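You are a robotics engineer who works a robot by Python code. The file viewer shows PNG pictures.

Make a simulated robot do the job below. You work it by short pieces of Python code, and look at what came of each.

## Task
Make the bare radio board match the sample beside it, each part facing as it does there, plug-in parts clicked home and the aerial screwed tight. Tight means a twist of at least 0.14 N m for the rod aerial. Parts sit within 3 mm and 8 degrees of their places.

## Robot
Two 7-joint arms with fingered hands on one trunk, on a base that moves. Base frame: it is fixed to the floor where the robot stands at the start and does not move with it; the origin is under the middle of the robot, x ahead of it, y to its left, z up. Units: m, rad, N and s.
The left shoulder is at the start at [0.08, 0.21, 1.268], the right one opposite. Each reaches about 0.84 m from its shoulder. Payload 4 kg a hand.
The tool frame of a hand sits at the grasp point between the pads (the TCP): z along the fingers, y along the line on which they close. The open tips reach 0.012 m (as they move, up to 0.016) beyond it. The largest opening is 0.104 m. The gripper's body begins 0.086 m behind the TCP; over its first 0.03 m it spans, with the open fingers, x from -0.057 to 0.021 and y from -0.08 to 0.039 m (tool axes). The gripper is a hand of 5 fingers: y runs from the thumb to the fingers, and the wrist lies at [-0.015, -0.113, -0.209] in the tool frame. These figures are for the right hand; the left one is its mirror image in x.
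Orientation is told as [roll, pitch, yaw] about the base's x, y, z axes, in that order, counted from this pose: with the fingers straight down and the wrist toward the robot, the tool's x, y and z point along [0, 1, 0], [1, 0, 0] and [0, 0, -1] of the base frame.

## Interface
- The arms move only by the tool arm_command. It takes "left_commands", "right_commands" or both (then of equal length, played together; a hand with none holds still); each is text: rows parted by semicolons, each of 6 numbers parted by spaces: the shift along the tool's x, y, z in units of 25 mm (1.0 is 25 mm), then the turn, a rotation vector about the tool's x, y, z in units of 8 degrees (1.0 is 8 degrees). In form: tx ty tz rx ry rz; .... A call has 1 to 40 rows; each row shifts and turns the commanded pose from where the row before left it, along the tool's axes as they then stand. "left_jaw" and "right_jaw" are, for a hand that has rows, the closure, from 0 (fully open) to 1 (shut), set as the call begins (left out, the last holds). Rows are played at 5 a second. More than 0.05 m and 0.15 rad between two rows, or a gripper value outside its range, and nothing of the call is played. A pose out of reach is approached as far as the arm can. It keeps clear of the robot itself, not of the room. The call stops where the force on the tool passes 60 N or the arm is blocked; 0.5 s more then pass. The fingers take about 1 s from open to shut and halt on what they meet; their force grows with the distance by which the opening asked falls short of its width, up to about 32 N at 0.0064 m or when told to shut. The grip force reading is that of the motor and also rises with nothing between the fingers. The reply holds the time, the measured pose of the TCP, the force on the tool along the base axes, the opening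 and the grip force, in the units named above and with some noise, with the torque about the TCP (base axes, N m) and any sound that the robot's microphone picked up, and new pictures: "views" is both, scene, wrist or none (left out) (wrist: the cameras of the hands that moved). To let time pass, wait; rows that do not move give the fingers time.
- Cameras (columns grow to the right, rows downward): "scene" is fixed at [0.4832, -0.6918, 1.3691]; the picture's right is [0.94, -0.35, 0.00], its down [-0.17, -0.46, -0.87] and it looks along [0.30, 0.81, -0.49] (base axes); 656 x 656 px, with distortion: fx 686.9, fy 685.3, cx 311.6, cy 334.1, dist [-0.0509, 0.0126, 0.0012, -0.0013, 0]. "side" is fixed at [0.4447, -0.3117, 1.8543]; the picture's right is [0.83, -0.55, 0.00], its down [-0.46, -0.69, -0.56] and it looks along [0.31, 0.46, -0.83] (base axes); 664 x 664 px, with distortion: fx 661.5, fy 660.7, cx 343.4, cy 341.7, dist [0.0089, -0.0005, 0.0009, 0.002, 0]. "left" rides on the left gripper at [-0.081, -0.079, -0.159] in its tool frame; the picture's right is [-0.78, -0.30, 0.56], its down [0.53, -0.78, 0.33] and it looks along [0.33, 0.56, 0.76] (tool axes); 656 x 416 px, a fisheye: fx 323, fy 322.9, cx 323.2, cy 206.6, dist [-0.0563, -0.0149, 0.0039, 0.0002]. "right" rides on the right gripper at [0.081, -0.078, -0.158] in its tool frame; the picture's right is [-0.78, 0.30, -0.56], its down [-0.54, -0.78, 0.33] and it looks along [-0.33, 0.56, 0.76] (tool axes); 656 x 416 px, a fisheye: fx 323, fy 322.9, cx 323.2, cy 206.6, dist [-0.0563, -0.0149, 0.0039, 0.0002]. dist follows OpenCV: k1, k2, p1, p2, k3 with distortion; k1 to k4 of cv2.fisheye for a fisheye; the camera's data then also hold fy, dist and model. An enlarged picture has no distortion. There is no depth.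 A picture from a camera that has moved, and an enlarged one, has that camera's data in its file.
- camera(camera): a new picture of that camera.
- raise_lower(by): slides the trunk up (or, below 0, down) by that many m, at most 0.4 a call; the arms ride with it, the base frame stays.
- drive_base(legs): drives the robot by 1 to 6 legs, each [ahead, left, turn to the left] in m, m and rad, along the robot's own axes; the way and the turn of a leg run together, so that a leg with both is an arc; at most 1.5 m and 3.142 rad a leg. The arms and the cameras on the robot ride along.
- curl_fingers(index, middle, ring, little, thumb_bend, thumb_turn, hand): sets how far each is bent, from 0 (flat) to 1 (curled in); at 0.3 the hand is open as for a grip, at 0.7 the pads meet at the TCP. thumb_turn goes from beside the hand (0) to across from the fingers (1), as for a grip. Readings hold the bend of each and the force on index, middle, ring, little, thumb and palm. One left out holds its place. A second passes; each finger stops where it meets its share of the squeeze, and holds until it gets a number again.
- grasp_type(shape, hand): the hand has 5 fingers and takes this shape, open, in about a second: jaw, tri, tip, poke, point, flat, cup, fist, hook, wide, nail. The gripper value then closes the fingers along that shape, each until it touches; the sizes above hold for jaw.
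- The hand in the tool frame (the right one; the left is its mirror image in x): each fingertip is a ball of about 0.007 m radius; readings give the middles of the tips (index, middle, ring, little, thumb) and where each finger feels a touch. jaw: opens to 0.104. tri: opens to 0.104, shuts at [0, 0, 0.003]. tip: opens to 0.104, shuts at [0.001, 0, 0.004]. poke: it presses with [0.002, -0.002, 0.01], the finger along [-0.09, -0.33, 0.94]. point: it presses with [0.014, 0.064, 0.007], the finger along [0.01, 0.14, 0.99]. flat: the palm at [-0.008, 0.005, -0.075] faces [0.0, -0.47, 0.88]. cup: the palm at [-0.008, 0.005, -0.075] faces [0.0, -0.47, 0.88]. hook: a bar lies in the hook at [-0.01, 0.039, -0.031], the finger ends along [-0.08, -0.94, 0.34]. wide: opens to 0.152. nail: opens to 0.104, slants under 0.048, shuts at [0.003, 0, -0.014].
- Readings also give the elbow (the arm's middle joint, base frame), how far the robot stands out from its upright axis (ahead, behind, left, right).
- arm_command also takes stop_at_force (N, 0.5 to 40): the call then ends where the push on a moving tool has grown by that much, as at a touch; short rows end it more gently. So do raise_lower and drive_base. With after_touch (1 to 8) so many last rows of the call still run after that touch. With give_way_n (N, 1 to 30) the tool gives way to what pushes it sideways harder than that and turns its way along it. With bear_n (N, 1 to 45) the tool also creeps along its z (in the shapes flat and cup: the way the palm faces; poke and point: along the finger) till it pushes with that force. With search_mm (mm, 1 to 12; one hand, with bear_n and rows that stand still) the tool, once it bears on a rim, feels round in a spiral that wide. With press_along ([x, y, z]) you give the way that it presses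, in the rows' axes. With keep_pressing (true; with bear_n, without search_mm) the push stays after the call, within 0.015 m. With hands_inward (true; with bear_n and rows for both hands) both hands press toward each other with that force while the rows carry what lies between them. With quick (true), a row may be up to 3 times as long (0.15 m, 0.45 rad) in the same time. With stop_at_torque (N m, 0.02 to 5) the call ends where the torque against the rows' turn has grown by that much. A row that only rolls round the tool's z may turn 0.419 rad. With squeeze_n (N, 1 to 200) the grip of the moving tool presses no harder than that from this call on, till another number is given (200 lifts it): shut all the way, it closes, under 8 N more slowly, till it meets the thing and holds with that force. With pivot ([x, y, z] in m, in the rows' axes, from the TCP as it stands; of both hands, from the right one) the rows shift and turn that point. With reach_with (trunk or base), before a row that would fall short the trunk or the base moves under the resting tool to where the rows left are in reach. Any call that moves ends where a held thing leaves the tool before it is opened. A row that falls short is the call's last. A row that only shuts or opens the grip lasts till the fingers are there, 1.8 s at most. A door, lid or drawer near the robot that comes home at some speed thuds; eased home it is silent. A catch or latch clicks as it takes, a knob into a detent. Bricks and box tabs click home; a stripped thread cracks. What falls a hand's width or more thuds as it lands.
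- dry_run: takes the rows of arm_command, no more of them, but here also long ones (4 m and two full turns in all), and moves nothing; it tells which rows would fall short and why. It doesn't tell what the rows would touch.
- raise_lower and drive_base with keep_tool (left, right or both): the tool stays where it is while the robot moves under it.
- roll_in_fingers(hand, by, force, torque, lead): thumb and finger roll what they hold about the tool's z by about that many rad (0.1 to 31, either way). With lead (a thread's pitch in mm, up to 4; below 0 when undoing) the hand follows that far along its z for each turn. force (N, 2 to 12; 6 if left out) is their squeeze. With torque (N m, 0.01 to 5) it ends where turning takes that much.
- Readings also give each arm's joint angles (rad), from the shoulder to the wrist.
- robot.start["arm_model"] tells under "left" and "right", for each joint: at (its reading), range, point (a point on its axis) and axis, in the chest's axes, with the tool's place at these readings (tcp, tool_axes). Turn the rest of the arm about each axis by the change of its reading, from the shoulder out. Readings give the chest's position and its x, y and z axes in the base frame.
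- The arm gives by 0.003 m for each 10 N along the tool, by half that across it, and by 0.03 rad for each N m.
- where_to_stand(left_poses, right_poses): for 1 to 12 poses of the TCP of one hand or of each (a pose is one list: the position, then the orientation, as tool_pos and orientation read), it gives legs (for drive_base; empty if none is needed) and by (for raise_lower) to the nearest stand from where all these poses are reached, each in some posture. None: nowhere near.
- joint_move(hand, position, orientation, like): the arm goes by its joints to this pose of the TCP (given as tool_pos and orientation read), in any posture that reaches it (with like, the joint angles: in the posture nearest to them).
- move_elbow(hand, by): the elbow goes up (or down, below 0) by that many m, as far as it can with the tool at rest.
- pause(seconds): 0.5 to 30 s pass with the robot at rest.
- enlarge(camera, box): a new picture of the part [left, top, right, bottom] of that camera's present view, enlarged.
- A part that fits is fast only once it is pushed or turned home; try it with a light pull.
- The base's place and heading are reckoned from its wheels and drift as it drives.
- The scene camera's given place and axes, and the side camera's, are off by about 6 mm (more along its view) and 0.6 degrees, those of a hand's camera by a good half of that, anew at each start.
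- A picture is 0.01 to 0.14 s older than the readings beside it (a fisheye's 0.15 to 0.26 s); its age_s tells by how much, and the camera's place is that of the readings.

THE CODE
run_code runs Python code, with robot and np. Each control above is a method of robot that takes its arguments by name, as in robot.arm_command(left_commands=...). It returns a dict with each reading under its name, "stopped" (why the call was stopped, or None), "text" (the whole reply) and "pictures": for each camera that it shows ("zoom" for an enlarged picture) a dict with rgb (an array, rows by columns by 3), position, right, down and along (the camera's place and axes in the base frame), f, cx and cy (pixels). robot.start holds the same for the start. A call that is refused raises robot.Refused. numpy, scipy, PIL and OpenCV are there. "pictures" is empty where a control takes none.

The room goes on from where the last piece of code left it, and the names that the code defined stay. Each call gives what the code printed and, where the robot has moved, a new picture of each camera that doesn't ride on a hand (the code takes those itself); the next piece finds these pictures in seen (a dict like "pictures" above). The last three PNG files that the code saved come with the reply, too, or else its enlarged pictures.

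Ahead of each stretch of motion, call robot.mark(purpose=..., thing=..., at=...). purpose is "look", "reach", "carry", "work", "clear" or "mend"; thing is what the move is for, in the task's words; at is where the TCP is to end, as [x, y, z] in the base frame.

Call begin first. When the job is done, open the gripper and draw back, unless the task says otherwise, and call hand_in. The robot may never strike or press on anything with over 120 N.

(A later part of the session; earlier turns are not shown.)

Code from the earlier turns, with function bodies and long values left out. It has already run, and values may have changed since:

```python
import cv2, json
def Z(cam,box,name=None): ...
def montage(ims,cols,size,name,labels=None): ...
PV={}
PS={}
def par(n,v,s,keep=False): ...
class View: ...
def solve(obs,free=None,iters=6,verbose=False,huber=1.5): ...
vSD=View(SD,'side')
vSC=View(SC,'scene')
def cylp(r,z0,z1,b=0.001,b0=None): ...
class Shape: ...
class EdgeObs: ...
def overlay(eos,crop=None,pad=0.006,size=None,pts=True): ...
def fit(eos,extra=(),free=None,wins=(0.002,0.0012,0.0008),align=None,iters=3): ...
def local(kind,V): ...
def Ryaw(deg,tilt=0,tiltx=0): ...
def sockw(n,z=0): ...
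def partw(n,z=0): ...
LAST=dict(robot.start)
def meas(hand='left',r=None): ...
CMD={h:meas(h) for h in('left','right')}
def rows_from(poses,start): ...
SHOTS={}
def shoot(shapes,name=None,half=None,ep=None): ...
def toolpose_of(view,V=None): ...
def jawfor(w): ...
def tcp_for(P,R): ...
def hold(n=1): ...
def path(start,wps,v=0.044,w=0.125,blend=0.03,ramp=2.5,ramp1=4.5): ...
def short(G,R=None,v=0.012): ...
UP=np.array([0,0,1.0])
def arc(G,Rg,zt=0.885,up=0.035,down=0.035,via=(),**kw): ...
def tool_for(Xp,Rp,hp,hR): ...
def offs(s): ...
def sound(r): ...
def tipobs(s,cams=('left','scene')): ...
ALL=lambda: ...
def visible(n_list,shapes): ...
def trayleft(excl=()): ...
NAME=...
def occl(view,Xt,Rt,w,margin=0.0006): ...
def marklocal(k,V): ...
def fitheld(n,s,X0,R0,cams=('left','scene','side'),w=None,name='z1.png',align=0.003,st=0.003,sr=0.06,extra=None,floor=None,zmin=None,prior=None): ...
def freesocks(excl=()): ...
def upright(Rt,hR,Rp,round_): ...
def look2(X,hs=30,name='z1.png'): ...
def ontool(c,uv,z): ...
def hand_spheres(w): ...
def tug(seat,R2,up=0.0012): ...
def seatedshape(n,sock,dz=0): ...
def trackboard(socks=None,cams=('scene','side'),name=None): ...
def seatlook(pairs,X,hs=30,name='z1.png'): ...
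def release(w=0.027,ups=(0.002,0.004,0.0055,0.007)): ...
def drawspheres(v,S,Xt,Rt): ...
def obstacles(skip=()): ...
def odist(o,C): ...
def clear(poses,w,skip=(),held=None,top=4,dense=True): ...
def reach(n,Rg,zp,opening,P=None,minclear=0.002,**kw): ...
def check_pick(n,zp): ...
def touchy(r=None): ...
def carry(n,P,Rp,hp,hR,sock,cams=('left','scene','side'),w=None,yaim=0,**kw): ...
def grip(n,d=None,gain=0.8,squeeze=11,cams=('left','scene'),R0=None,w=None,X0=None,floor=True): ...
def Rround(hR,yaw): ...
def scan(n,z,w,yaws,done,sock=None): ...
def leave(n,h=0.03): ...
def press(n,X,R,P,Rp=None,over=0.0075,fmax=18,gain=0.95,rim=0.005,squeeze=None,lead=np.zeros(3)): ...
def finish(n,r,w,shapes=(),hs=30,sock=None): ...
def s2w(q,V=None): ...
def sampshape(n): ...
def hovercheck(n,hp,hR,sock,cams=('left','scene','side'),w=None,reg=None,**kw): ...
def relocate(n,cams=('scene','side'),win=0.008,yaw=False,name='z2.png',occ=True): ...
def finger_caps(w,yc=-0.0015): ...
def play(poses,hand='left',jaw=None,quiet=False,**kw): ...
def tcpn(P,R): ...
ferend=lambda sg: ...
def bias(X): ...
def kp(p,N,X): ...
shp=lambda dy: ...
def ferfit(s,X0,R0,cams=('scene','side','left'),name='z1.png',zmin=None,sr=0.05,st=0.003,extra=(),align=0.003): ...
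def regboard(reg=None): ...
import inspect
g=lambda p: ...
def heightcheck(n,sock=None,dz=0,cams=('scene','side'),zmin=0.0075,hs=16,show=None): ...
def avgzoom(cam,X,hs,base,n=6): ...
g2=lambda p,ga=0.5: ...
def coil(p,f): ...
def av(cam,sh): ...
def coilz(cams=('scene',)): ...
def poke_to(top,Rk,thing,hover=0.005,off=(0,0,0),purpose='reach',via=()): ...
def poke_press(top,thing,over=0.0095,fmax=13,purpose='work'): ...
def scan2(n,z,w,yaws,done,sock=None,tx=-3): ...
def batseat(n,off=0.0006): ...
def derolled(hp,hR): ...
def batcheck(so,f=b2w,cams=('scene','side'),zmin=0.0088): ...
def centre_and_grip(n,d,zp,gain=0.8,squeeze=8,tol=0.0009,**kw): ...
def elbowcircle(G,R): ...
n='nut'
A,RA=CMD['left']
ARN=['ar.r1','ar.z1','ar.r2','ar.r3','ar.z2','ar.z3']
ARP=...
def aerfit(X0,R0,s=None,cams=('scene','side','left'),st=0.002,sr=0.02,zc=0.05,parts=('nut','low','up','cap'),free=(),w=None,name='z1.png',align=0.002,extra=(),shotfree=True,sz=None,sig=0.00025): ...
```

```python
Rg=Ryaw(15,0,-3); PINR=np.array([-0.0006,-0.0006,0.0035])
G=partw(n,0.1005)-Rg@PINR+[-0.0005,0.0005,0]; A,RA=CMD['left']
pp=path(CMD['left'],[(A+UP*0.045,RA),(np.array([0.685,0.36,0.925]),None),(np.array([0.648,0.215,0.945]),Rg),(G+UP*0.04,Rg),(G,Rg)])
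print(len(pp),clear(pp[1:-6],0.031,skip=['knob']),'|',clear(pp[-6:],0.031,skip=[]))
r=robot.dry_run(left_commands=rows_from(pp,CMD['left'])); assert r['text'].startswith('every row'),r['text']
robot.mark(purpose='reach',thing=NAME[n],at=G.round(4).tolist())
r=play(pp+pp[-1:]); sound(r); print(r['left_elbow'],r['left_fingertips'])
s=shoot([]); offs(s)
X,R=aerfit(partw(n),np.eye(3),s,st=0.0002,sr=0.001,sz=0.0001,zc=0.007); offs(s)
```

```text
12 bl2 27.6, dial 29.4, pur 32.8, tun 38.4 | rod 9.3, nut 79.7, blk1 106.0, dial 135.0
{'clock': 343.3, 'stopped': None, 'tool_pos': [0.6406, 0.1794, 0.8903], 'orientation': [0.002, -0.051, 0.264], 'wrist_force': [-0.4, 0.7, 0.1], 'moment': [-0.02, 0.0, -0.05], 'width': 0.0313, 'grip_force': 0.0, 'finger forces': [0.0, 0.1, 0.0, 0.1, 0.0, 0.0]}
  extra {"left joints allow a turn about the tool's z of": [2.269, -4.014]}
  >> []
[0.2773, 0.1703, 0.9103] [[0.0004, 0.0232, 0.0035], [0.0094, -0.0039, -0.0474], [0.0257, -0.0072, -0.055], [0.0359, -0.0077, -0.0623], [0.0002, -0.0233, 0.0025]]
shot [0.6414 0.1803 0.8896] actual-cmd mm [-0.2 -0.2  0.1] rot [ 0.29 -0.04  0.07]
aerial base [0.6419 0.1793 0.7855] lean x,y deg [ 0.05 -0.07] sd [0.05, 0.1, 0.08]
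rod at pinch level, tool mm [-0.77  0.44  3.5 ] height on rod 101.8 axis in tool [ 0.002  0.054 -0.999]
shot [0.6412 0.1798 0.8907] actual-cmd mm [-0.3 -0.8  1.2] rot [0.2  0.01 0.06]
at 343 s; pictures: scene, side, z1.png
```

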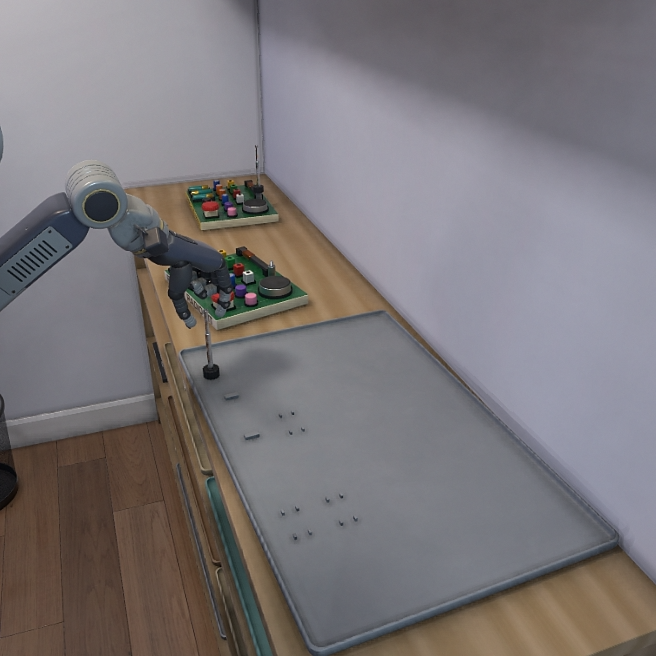

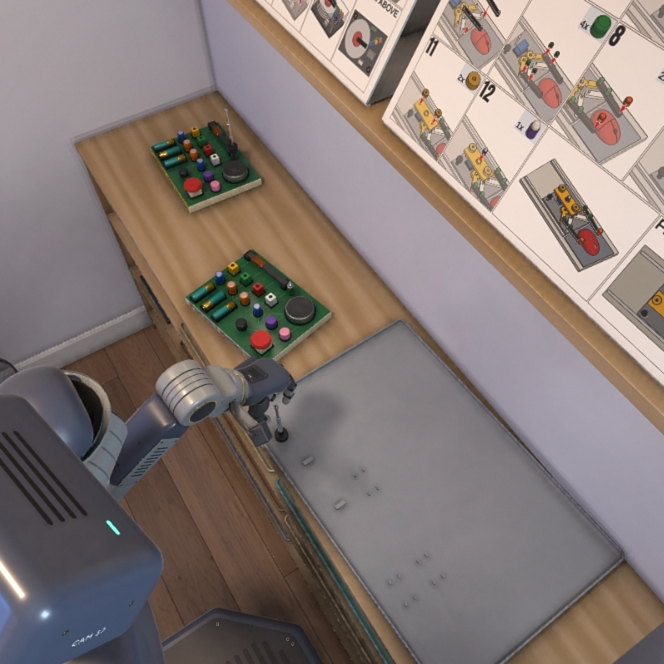

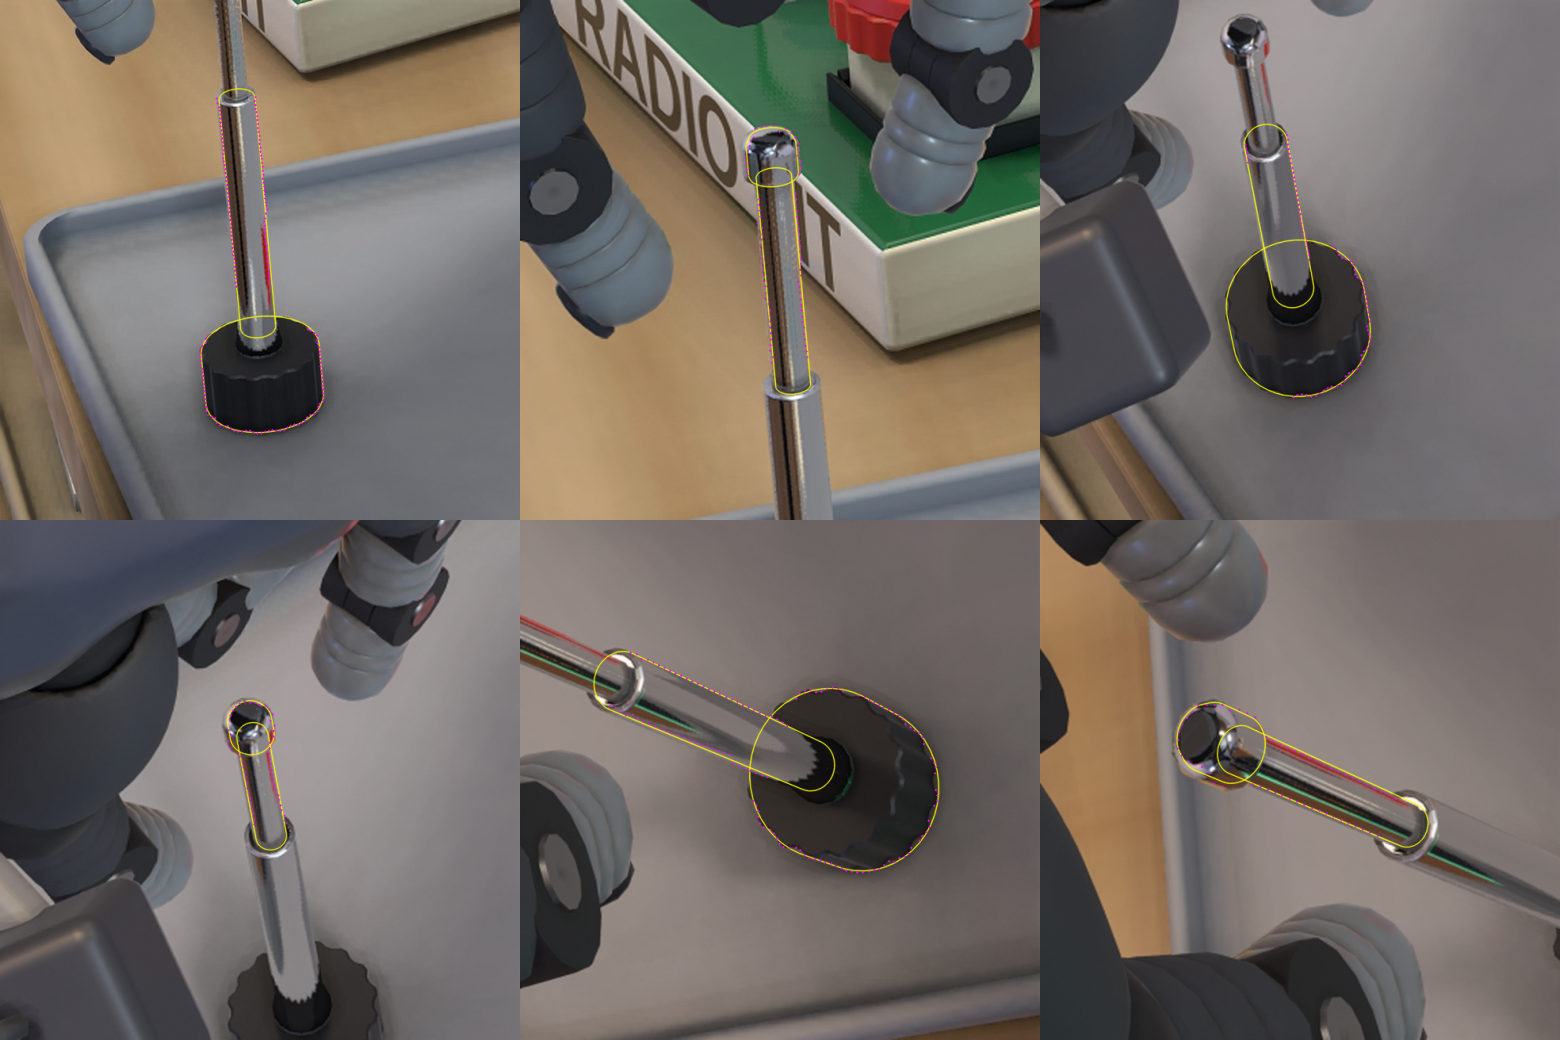

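```python
A,RA=CMD['left']; r=play([(A-UP*0.0042+RA@[0,0.0006,0],RA)],quiet=True)
s=shoot([]); X,R=aerfit(partw(n),np.eye(3),s,st=0.0002,sr=0.001,sz=0.0001,zc=0.007,cams=('left','scene'))
Xt,Rt=offs(s); q=Rt.T@(partw(n,0.0975)-Xt); print(q)
if abs(q[0]+0.0006)<0.0009:
    r=play(hold(),jaw=1.0,squeeze_n=7); sound(r); print(r['left_fingertips'])
    s=shoot([]); X,R=aerfit(partw(n),np.eye(3),s,st=0.0004,sr=0.02,sz=0.0002,zc=0.0); offs(s)
```

```text
aerial base [0.6419 0.1794 0.7854] lean x,y deg [ 0.03 -0.02] sd [0.06, 0.15, 0.09]
rod at pinch level, tool mm [-0.79  0.19  3.5 ] height on rod 97.7 axis in tool [ 0.003  0.053 -0.999]
shot [0.6414 0.18   0.8866] actual-cmd mm [-0.7 -0.7  1.3] rot [ 0.22  0.05 -0.01]
[-0.0007  0.      0.0036]
{'clock': 346.7, 'stopped': None, 'tool_pos': [0.6403, 0.18, 0.8864], 'orientation': [0.001, -0.053, 0.262], 'wrist_force': [-0.3, 0.0, 0.9], 'moment': [-0.01, -0.01, -0.02], 'width': 0.0002, 'grip_force': 3.5, 'finger forces': [5.3, 0.1, 0.1, 0.0, 5.5, 0.0]}
  extra {'left_mean force': [-0.19, -0.04, 0.4], 'left_touch': [[0.0009, -0.0014, 0.0032], None, None, None, [0.002, -0.0066, 0.0037]], 'right_mean force': [-0.23, -0.11, -0.03], "left joints allow a turn about the tool's z of": [2.269, -4.014]}
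  >> []
[[-0.0012, 0.003, 0.0038], [0.0088, -0.0018, -0.0545], [0.0246, -0.0059, -0.0611], [0.0366, -0.0066, -0.0671], [-0.0001, -0.0104, 0.0035]]
aerial base [0.6419 0.1795 0.7854] lean x,y deg [-1.92  1.25] sd [0.07, 0.14, 0.13]
rod at pinch level, tool mm [ 2.34 -2.4   3.5 ] height on rod 97.5 axis in tool [ 0.031  0.027 -0.999]
shot [0.6414 0.18   0.8865] actual-cmd mm [-0.7 -0.8  1.1] rot [ 0.1  -0.05 -0.02]
at 347 s; pictures: scene, side, z1.png
```

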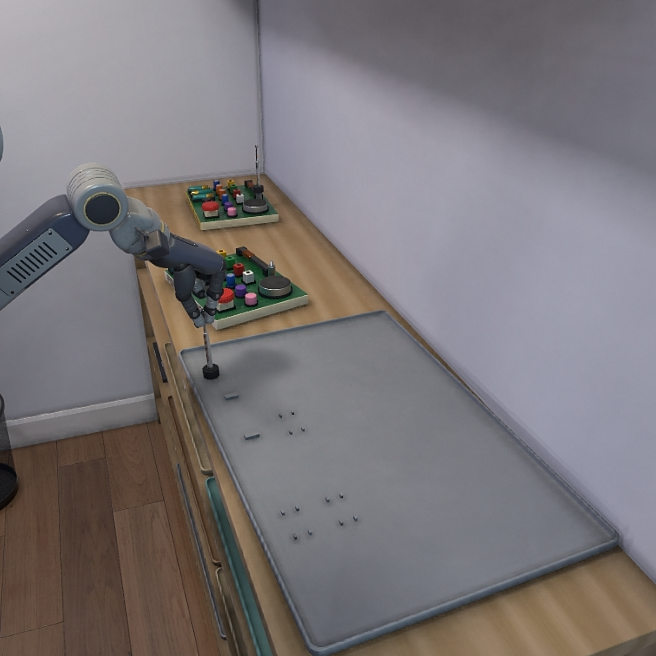

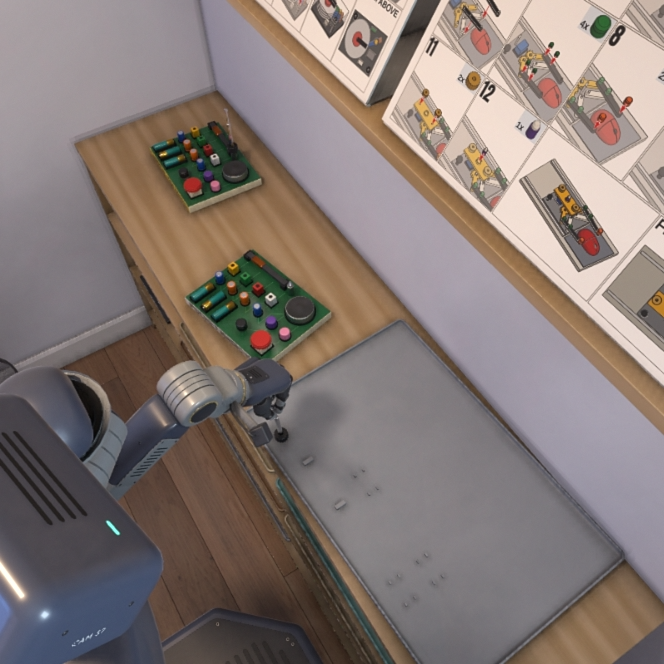

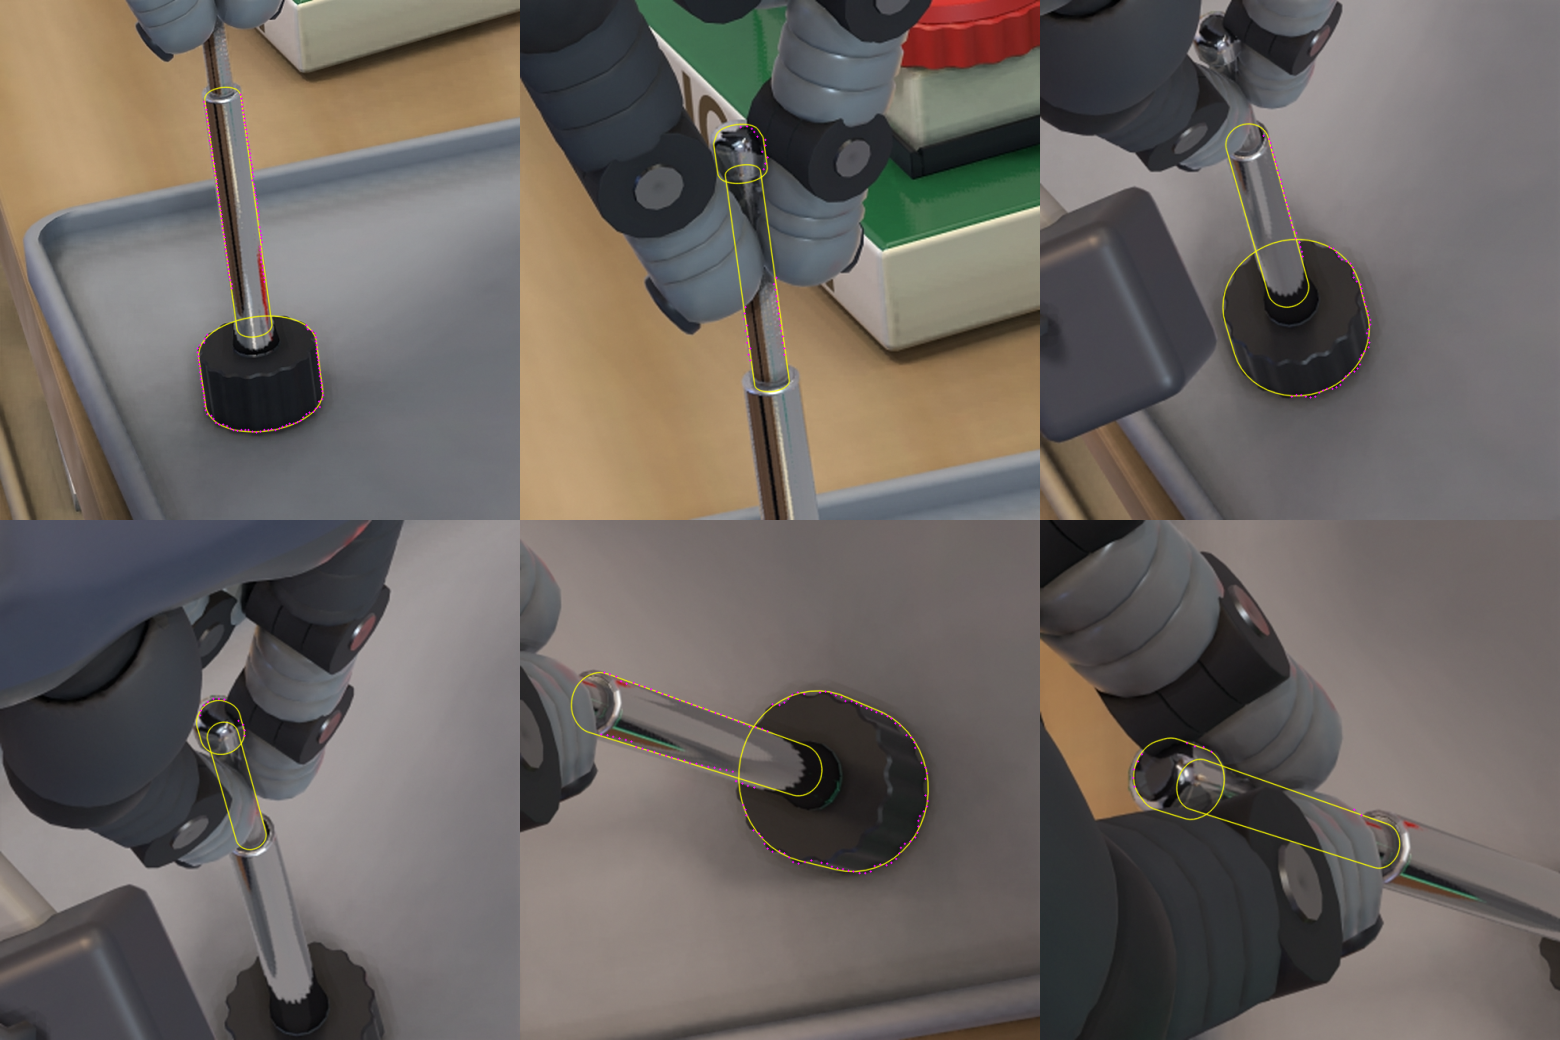

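```python
Rg=Ryaw(15,-6,-3); A,RA=CMD['left']; Xt,Rt=toolpose_of(SHOTS[s]['view']); b=Xt-A
PINR=np.array([-0.0005,-0.0010,0.0035]); G=partw(n,0.067)-Rg@PINR-b; print(G-A,(Rg.T@UP).round(3))
robot.mark(purpose='mend',thing=NAME[n],at=G.round(4).tolist())
mid=(partw(n,0.088)-Rg@PINR-b,Rg)
pp=hold(2)+path(CMD['left'],[mid,(G,Rg)],v=0.009,ramp=1.5,ramp1=2,blend=0.003)
r=play(pp+pp[-1:],jaw=jawfor(0.020)); sound(r); print(r['left_fingertips'])
s=shoot([]); X,R=aerfit(partw(n),np.eye(3),s,st=0.0006,sr=0.003,sz=0.0001,zc=0.007); offs(s)
```

```text
[ 0.001   0.0005 -0.0305] [-0.104  0.052 -0.993]
{'clock': 349.3, 'stopped': None, 'tool_pos': [0.6421, 0.1819, 0.855], 'orientation': [-0.102, -0.053, 0.263], 'wrist_force': [0.5, 0.5, 0.7], 'moment': [-0.03, 0.01, 0.03], 'width': 0.0201, 'grip_force': 0.0, 'finger forces': [0.1, 0.1, 0.0, 0.0, 0.0, 0.0]}
  extra {"left joints allow a turn about the tool's z of": [2.443, -4.189]}
  >> []
[[0.0004, 0.0175, 0.0041], [0.0092, -0.0031, -0.0475], [0.0252, -0.0068, -0.0562], [0.0373, -0.0081, -0.0619], [0.0002, -0.0172, 0.0026]]
aerial base [0.6423 0.179  0.7855] lean x,y deg [ 0.07 -0.05] sd [0.06, 0.12, 0.09]
rod at pinch level, tool mm [-2.52 -1.12  3.5 ] height on rod 67.2 axis in tool [-0.1    0.054 -0.993]
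shot [0.6425 0.1819 0.856 ] actual-cmd mm [-0.6  0.7  1.2] rot [0.3  0.04 0.03]
at 349 s; pictures: scene, side, z1.png
```

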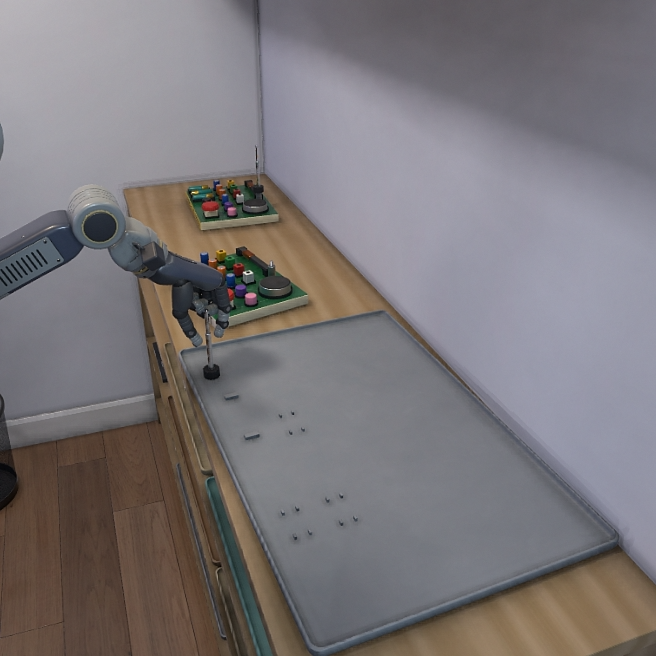

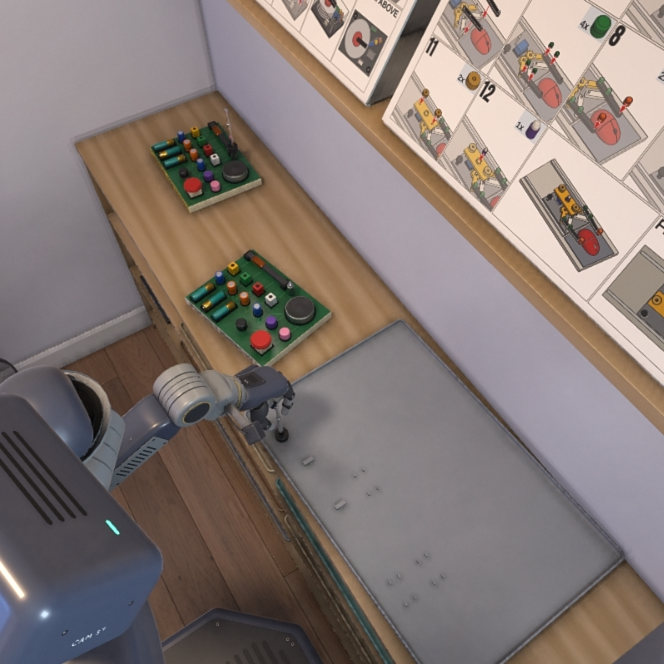

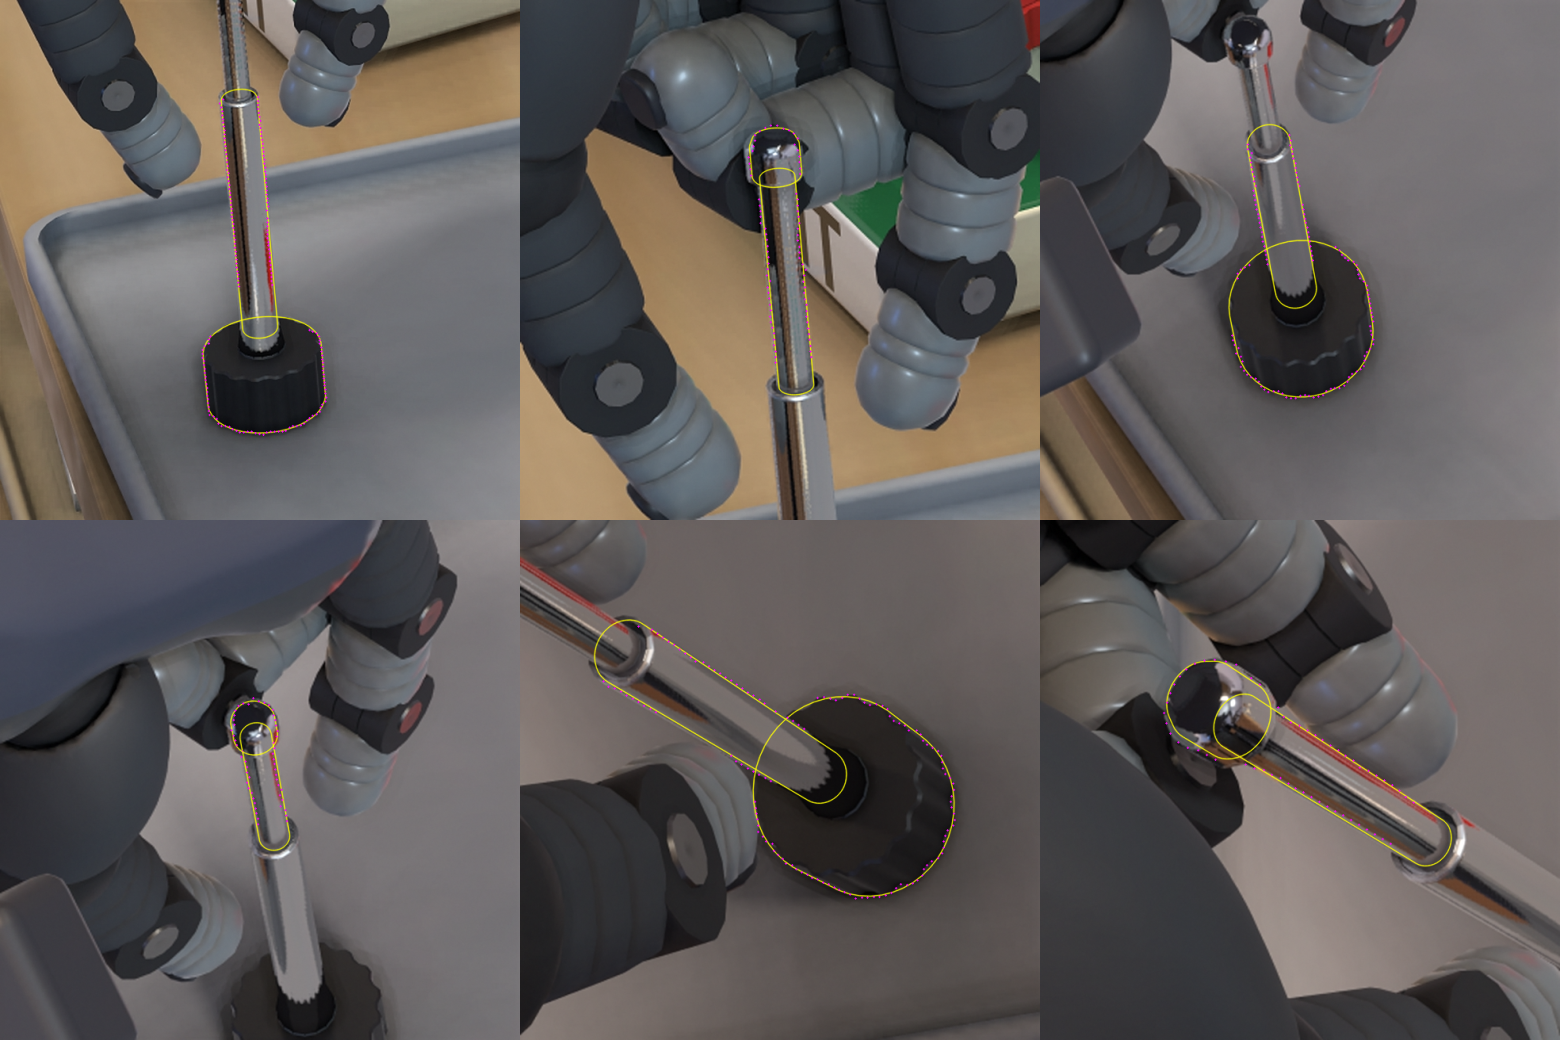

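```python
PV['nut.x'],PV['nut.y']=X[0],X[1]
A,RA=CMD['left']; r=play([(A+RA@[-0.0012,0,0],RA)],quiet=True)
s=shoot([]); X,R=aerfit(partw(n),np.eye(3),s,st=0.0003,sr=0.001,sz=0.0001,zc=0.007); Xt,Rt=offs(s)
q=Rt.T@(X+UP*0.067-Xt); print(q, r['left_tool_pos'])
if abs(q[0]+0.0009)<0.0006:
    r=play(hold(),jaw=1.0,squeeze_n=6); sound(r); print(r['left_fingertips'])
    s=shoot([]); X,R=aerfit(partw(n),np.eye(3),s,st=0.0004,sr=0.02,sz=0.0002,zc=0.0); offs(s)
```

```text
aerial base [0.6423 0.1791 0.7854] lean x,y deg [0.05 0.03] sd [0.05, 0.11, 0.08]
rod at pinch level, tool mm [-1.6  -1.15  3.5 ] height on rod 66.7 axis in tool [-0.099  0.054 -0.994]
shot [0.6428 0.1812 0.8555] actual-cmd mm [-0.6  1.2  0.6] rot [0.32 0.05 0.06]
[-0.0016 -0.0012  0.0032] [0.6419, 0.1803, 0.8558]
at 350 s; pictures: scene, side, z1.png
```

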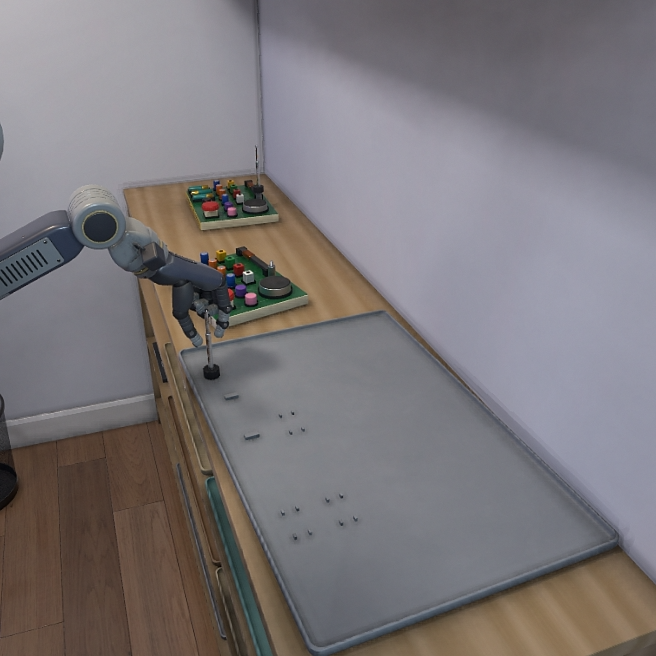

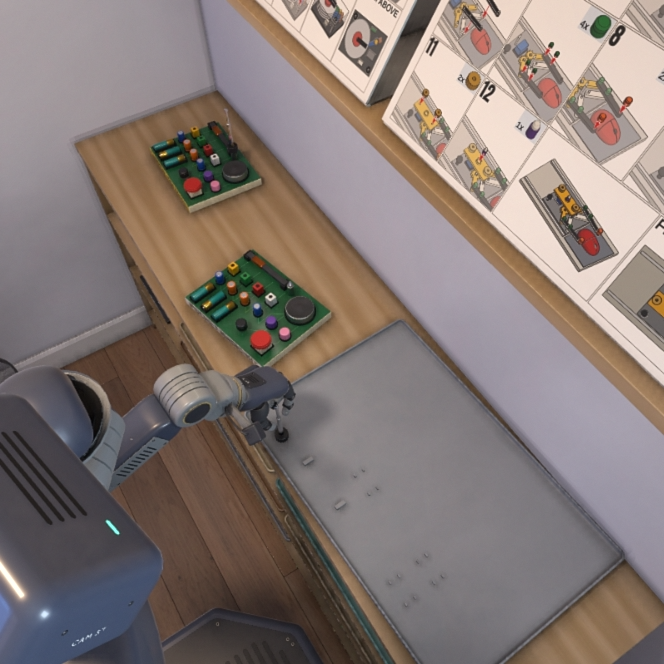

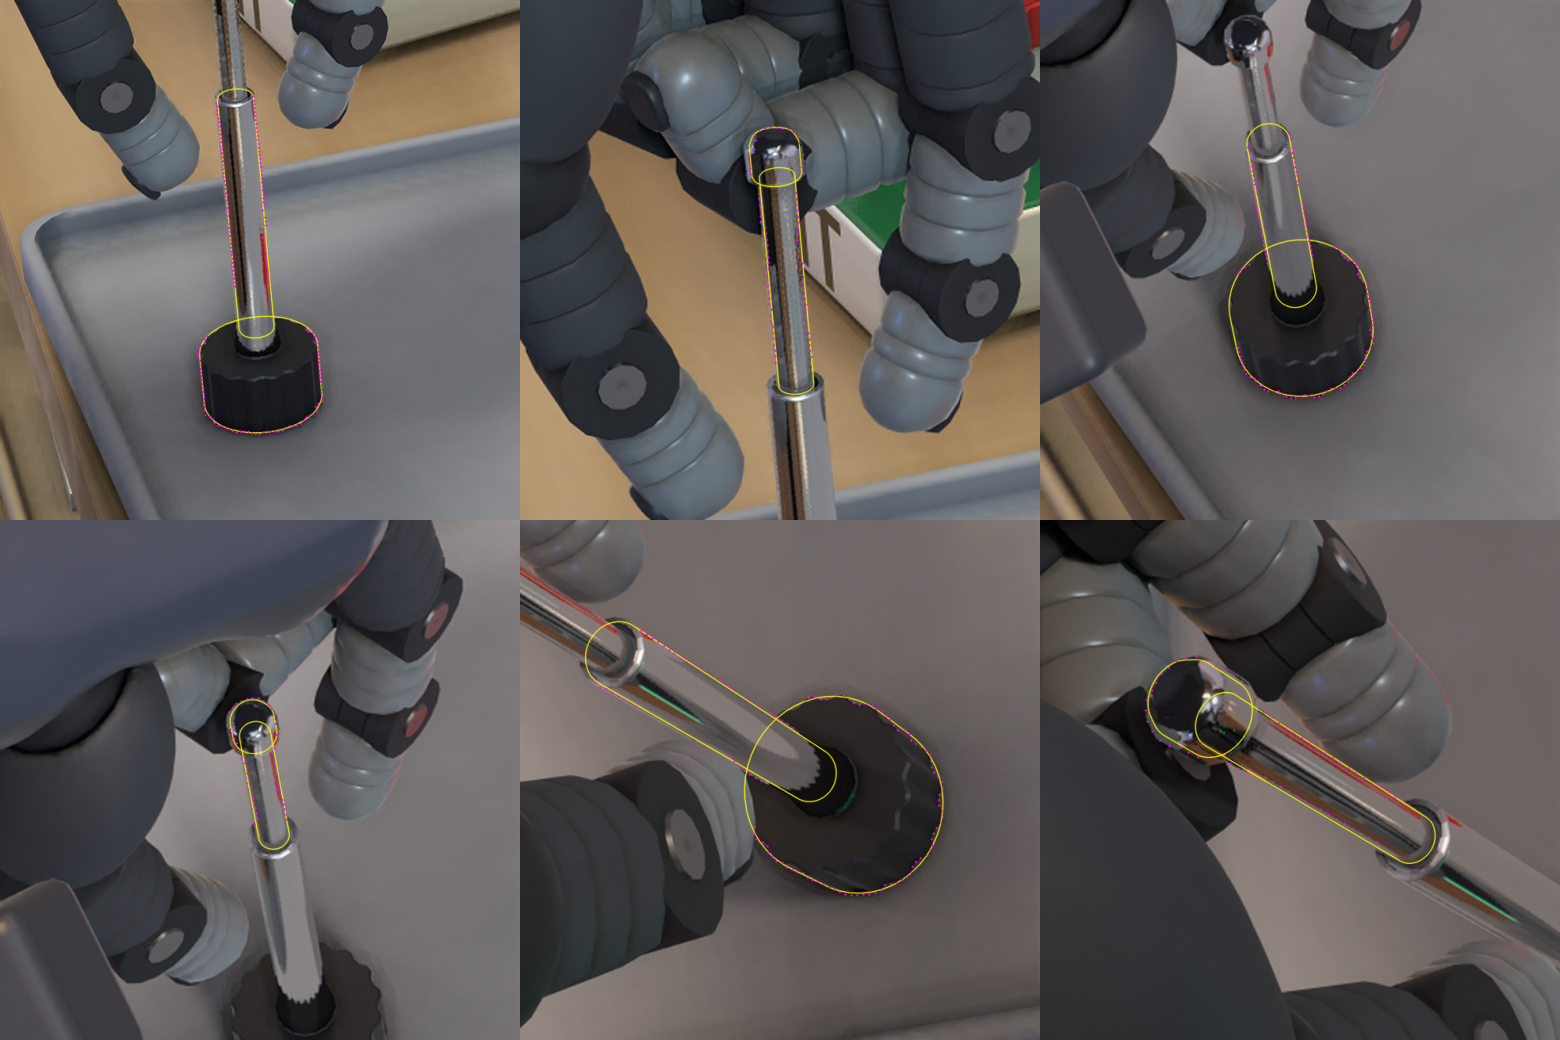

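```python
A,RA=CMD['left']; A2=A+RA@[-0.0007,0,0]
r=play([(A2,RA)]*2,jaw=1.0,squeeze_n=6); sound(r); print(r['left_fingertips'])
s=shoot([]); X,R=aerfit(partw(n),np.eye(3),s,st=0.0004,sr=0.02,sz=0.0002,zc=0.0); offs(s)
```

```text
{'clock': 351.6, 'stopped': None, 'tool_pos': [0.6438, 0.1801, 0.8569], 'orientation': [-0.102, -0.053, 0.263], 'wrist_force': [0.9, 0.2, 0.6], 'moment': [0.01, 0.0, 0.04], 'width': 0.0024, 'grip_force': 6.6, 'finger forces': [5.9, 0.0, 0.1, 0.0, 6.1, 0.1]}
  extra {'left_touch': [[0.0, 0.0042, 0.0036], None, None, None, [0.0, -0.0039, 0.0025]], "left joints allow a turn about the tool's z of": [2.443, -1.222]}
  >> []
[[-0.0013, 0.0078, 0.004], [0.0092, -0.0027, -0.0546], [0.0249, -0.0073, -0.0614], [0.0361, -0.0071, -0.0671], [0.0005, -0.0103, 0.0028]]
aerial base [0.6425 0.1792 0.7858] lean x,y deg [1.07 1.05] sd [0.07, 0.14, 0.12]
rod at pinch level, tool mm [1.25 0.58 3.5 ] height on rod 67.1 axis in tool [-0.087  0.076 -0.993]
shot [0.6432 0.1794 0.8565] actual-cmd mm [-0.4  0.   1.5] rot [0.26 0.04 0.01]
at 352 s; pictures: scene, side, z1.png
```

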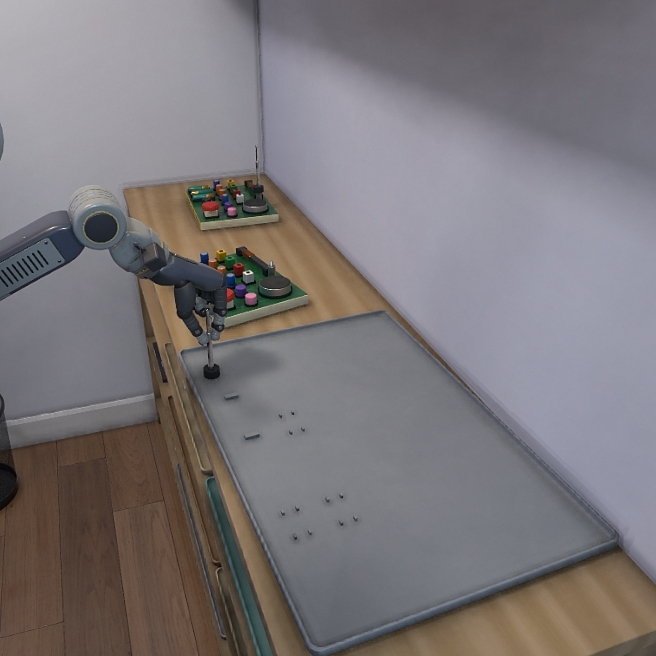

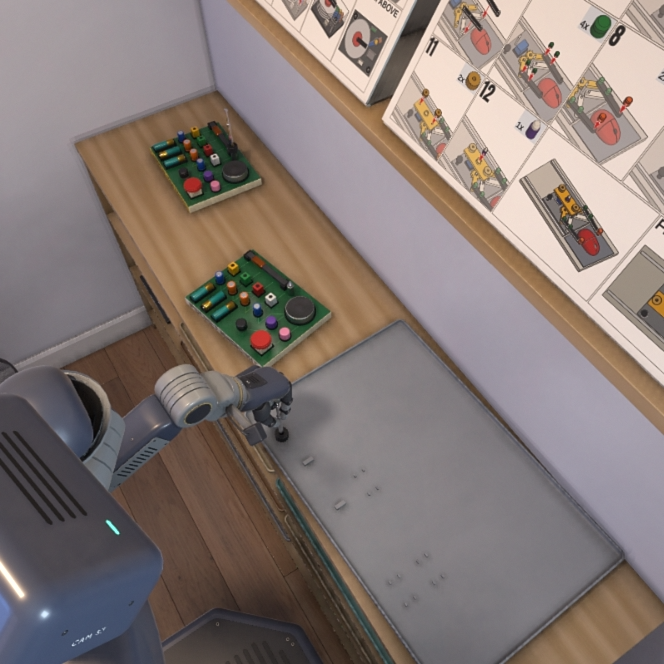

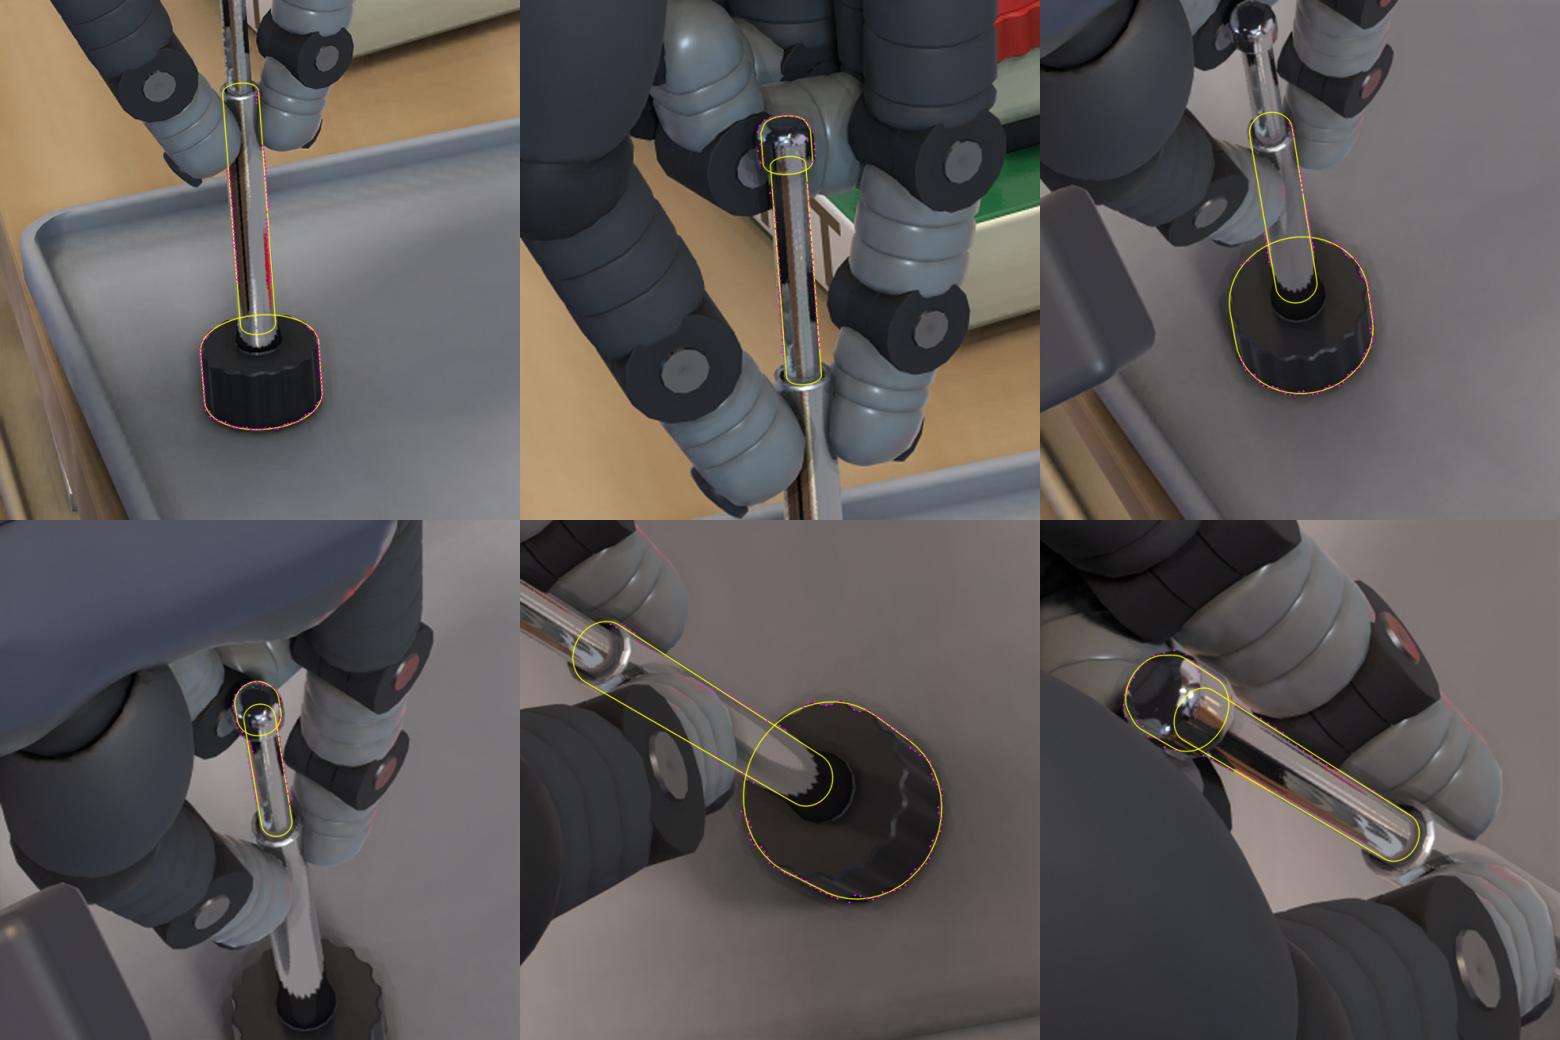

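```python
A,RA=CMD['left']; robot.mark(purpose='carry',thing=NAME[n],at=(sockw('post',0.11)).round(4).tolist())
r=play([(A+UP*0.001,RA),(A+UP*0.0025,RA),(A+UP*0.0035,RA),(A+UP*0.0035,RA)]); sound(r); print(r['left_fingertips'])
s=shoot([]); X,R=aerfit(X+UP*0.003,R,s,st=0.001,sr=0.02,zc=0.0); offs(s)
```

```text
{'clock': 352.6, 'stopped': None, 'tool_pos': [0.642, 0.1791, 0.8589], 'orientation': [-0.102, -0.053, 0.263], 'wrist_force': [-0.7, -0.3, -0.8], 'moment': [-0.01, -0.03, 0.0], 'width': 0.0017, 'grip_force': 6.1, 'finger forces': [6.0, 0.0, 0.0, 0.1, 6.2, 0.0]}
  extra {'left_touch': [[0.0001, 0.0026, 0.0039], None, None, None, [-0.0005, -0.0041, 0.0026]], "left joints allow a turn about the tool's z of": [2.443, -1.222]}
  >> []
[[-0.0013, 0.0088, 0.0041], [0.0089, -0.0024, -0.0572], [0.0251, -0.0045, -0.0648], [0.0371, -0.0046, -0.0704], [0.0005, -0.0103, 0.0028]]
aerial base [0.641  0.1783 0.7892] lean x,y deg [2.27 1.37] sd [0.07, 0.15, 0.15]
rod at pinch level, tool mm [1.25 0.62 3.5 ] height on rod 67.8 axis in tool [-0.086  0.098 -0.991]
shot [0.6432 0.1789 0.8604] actual-cmd mm [-0.4 -0.5  1.9] rot [ 0.29  0.02 -0.06]
at 353 s; pictures: scene, side, z1.png
```

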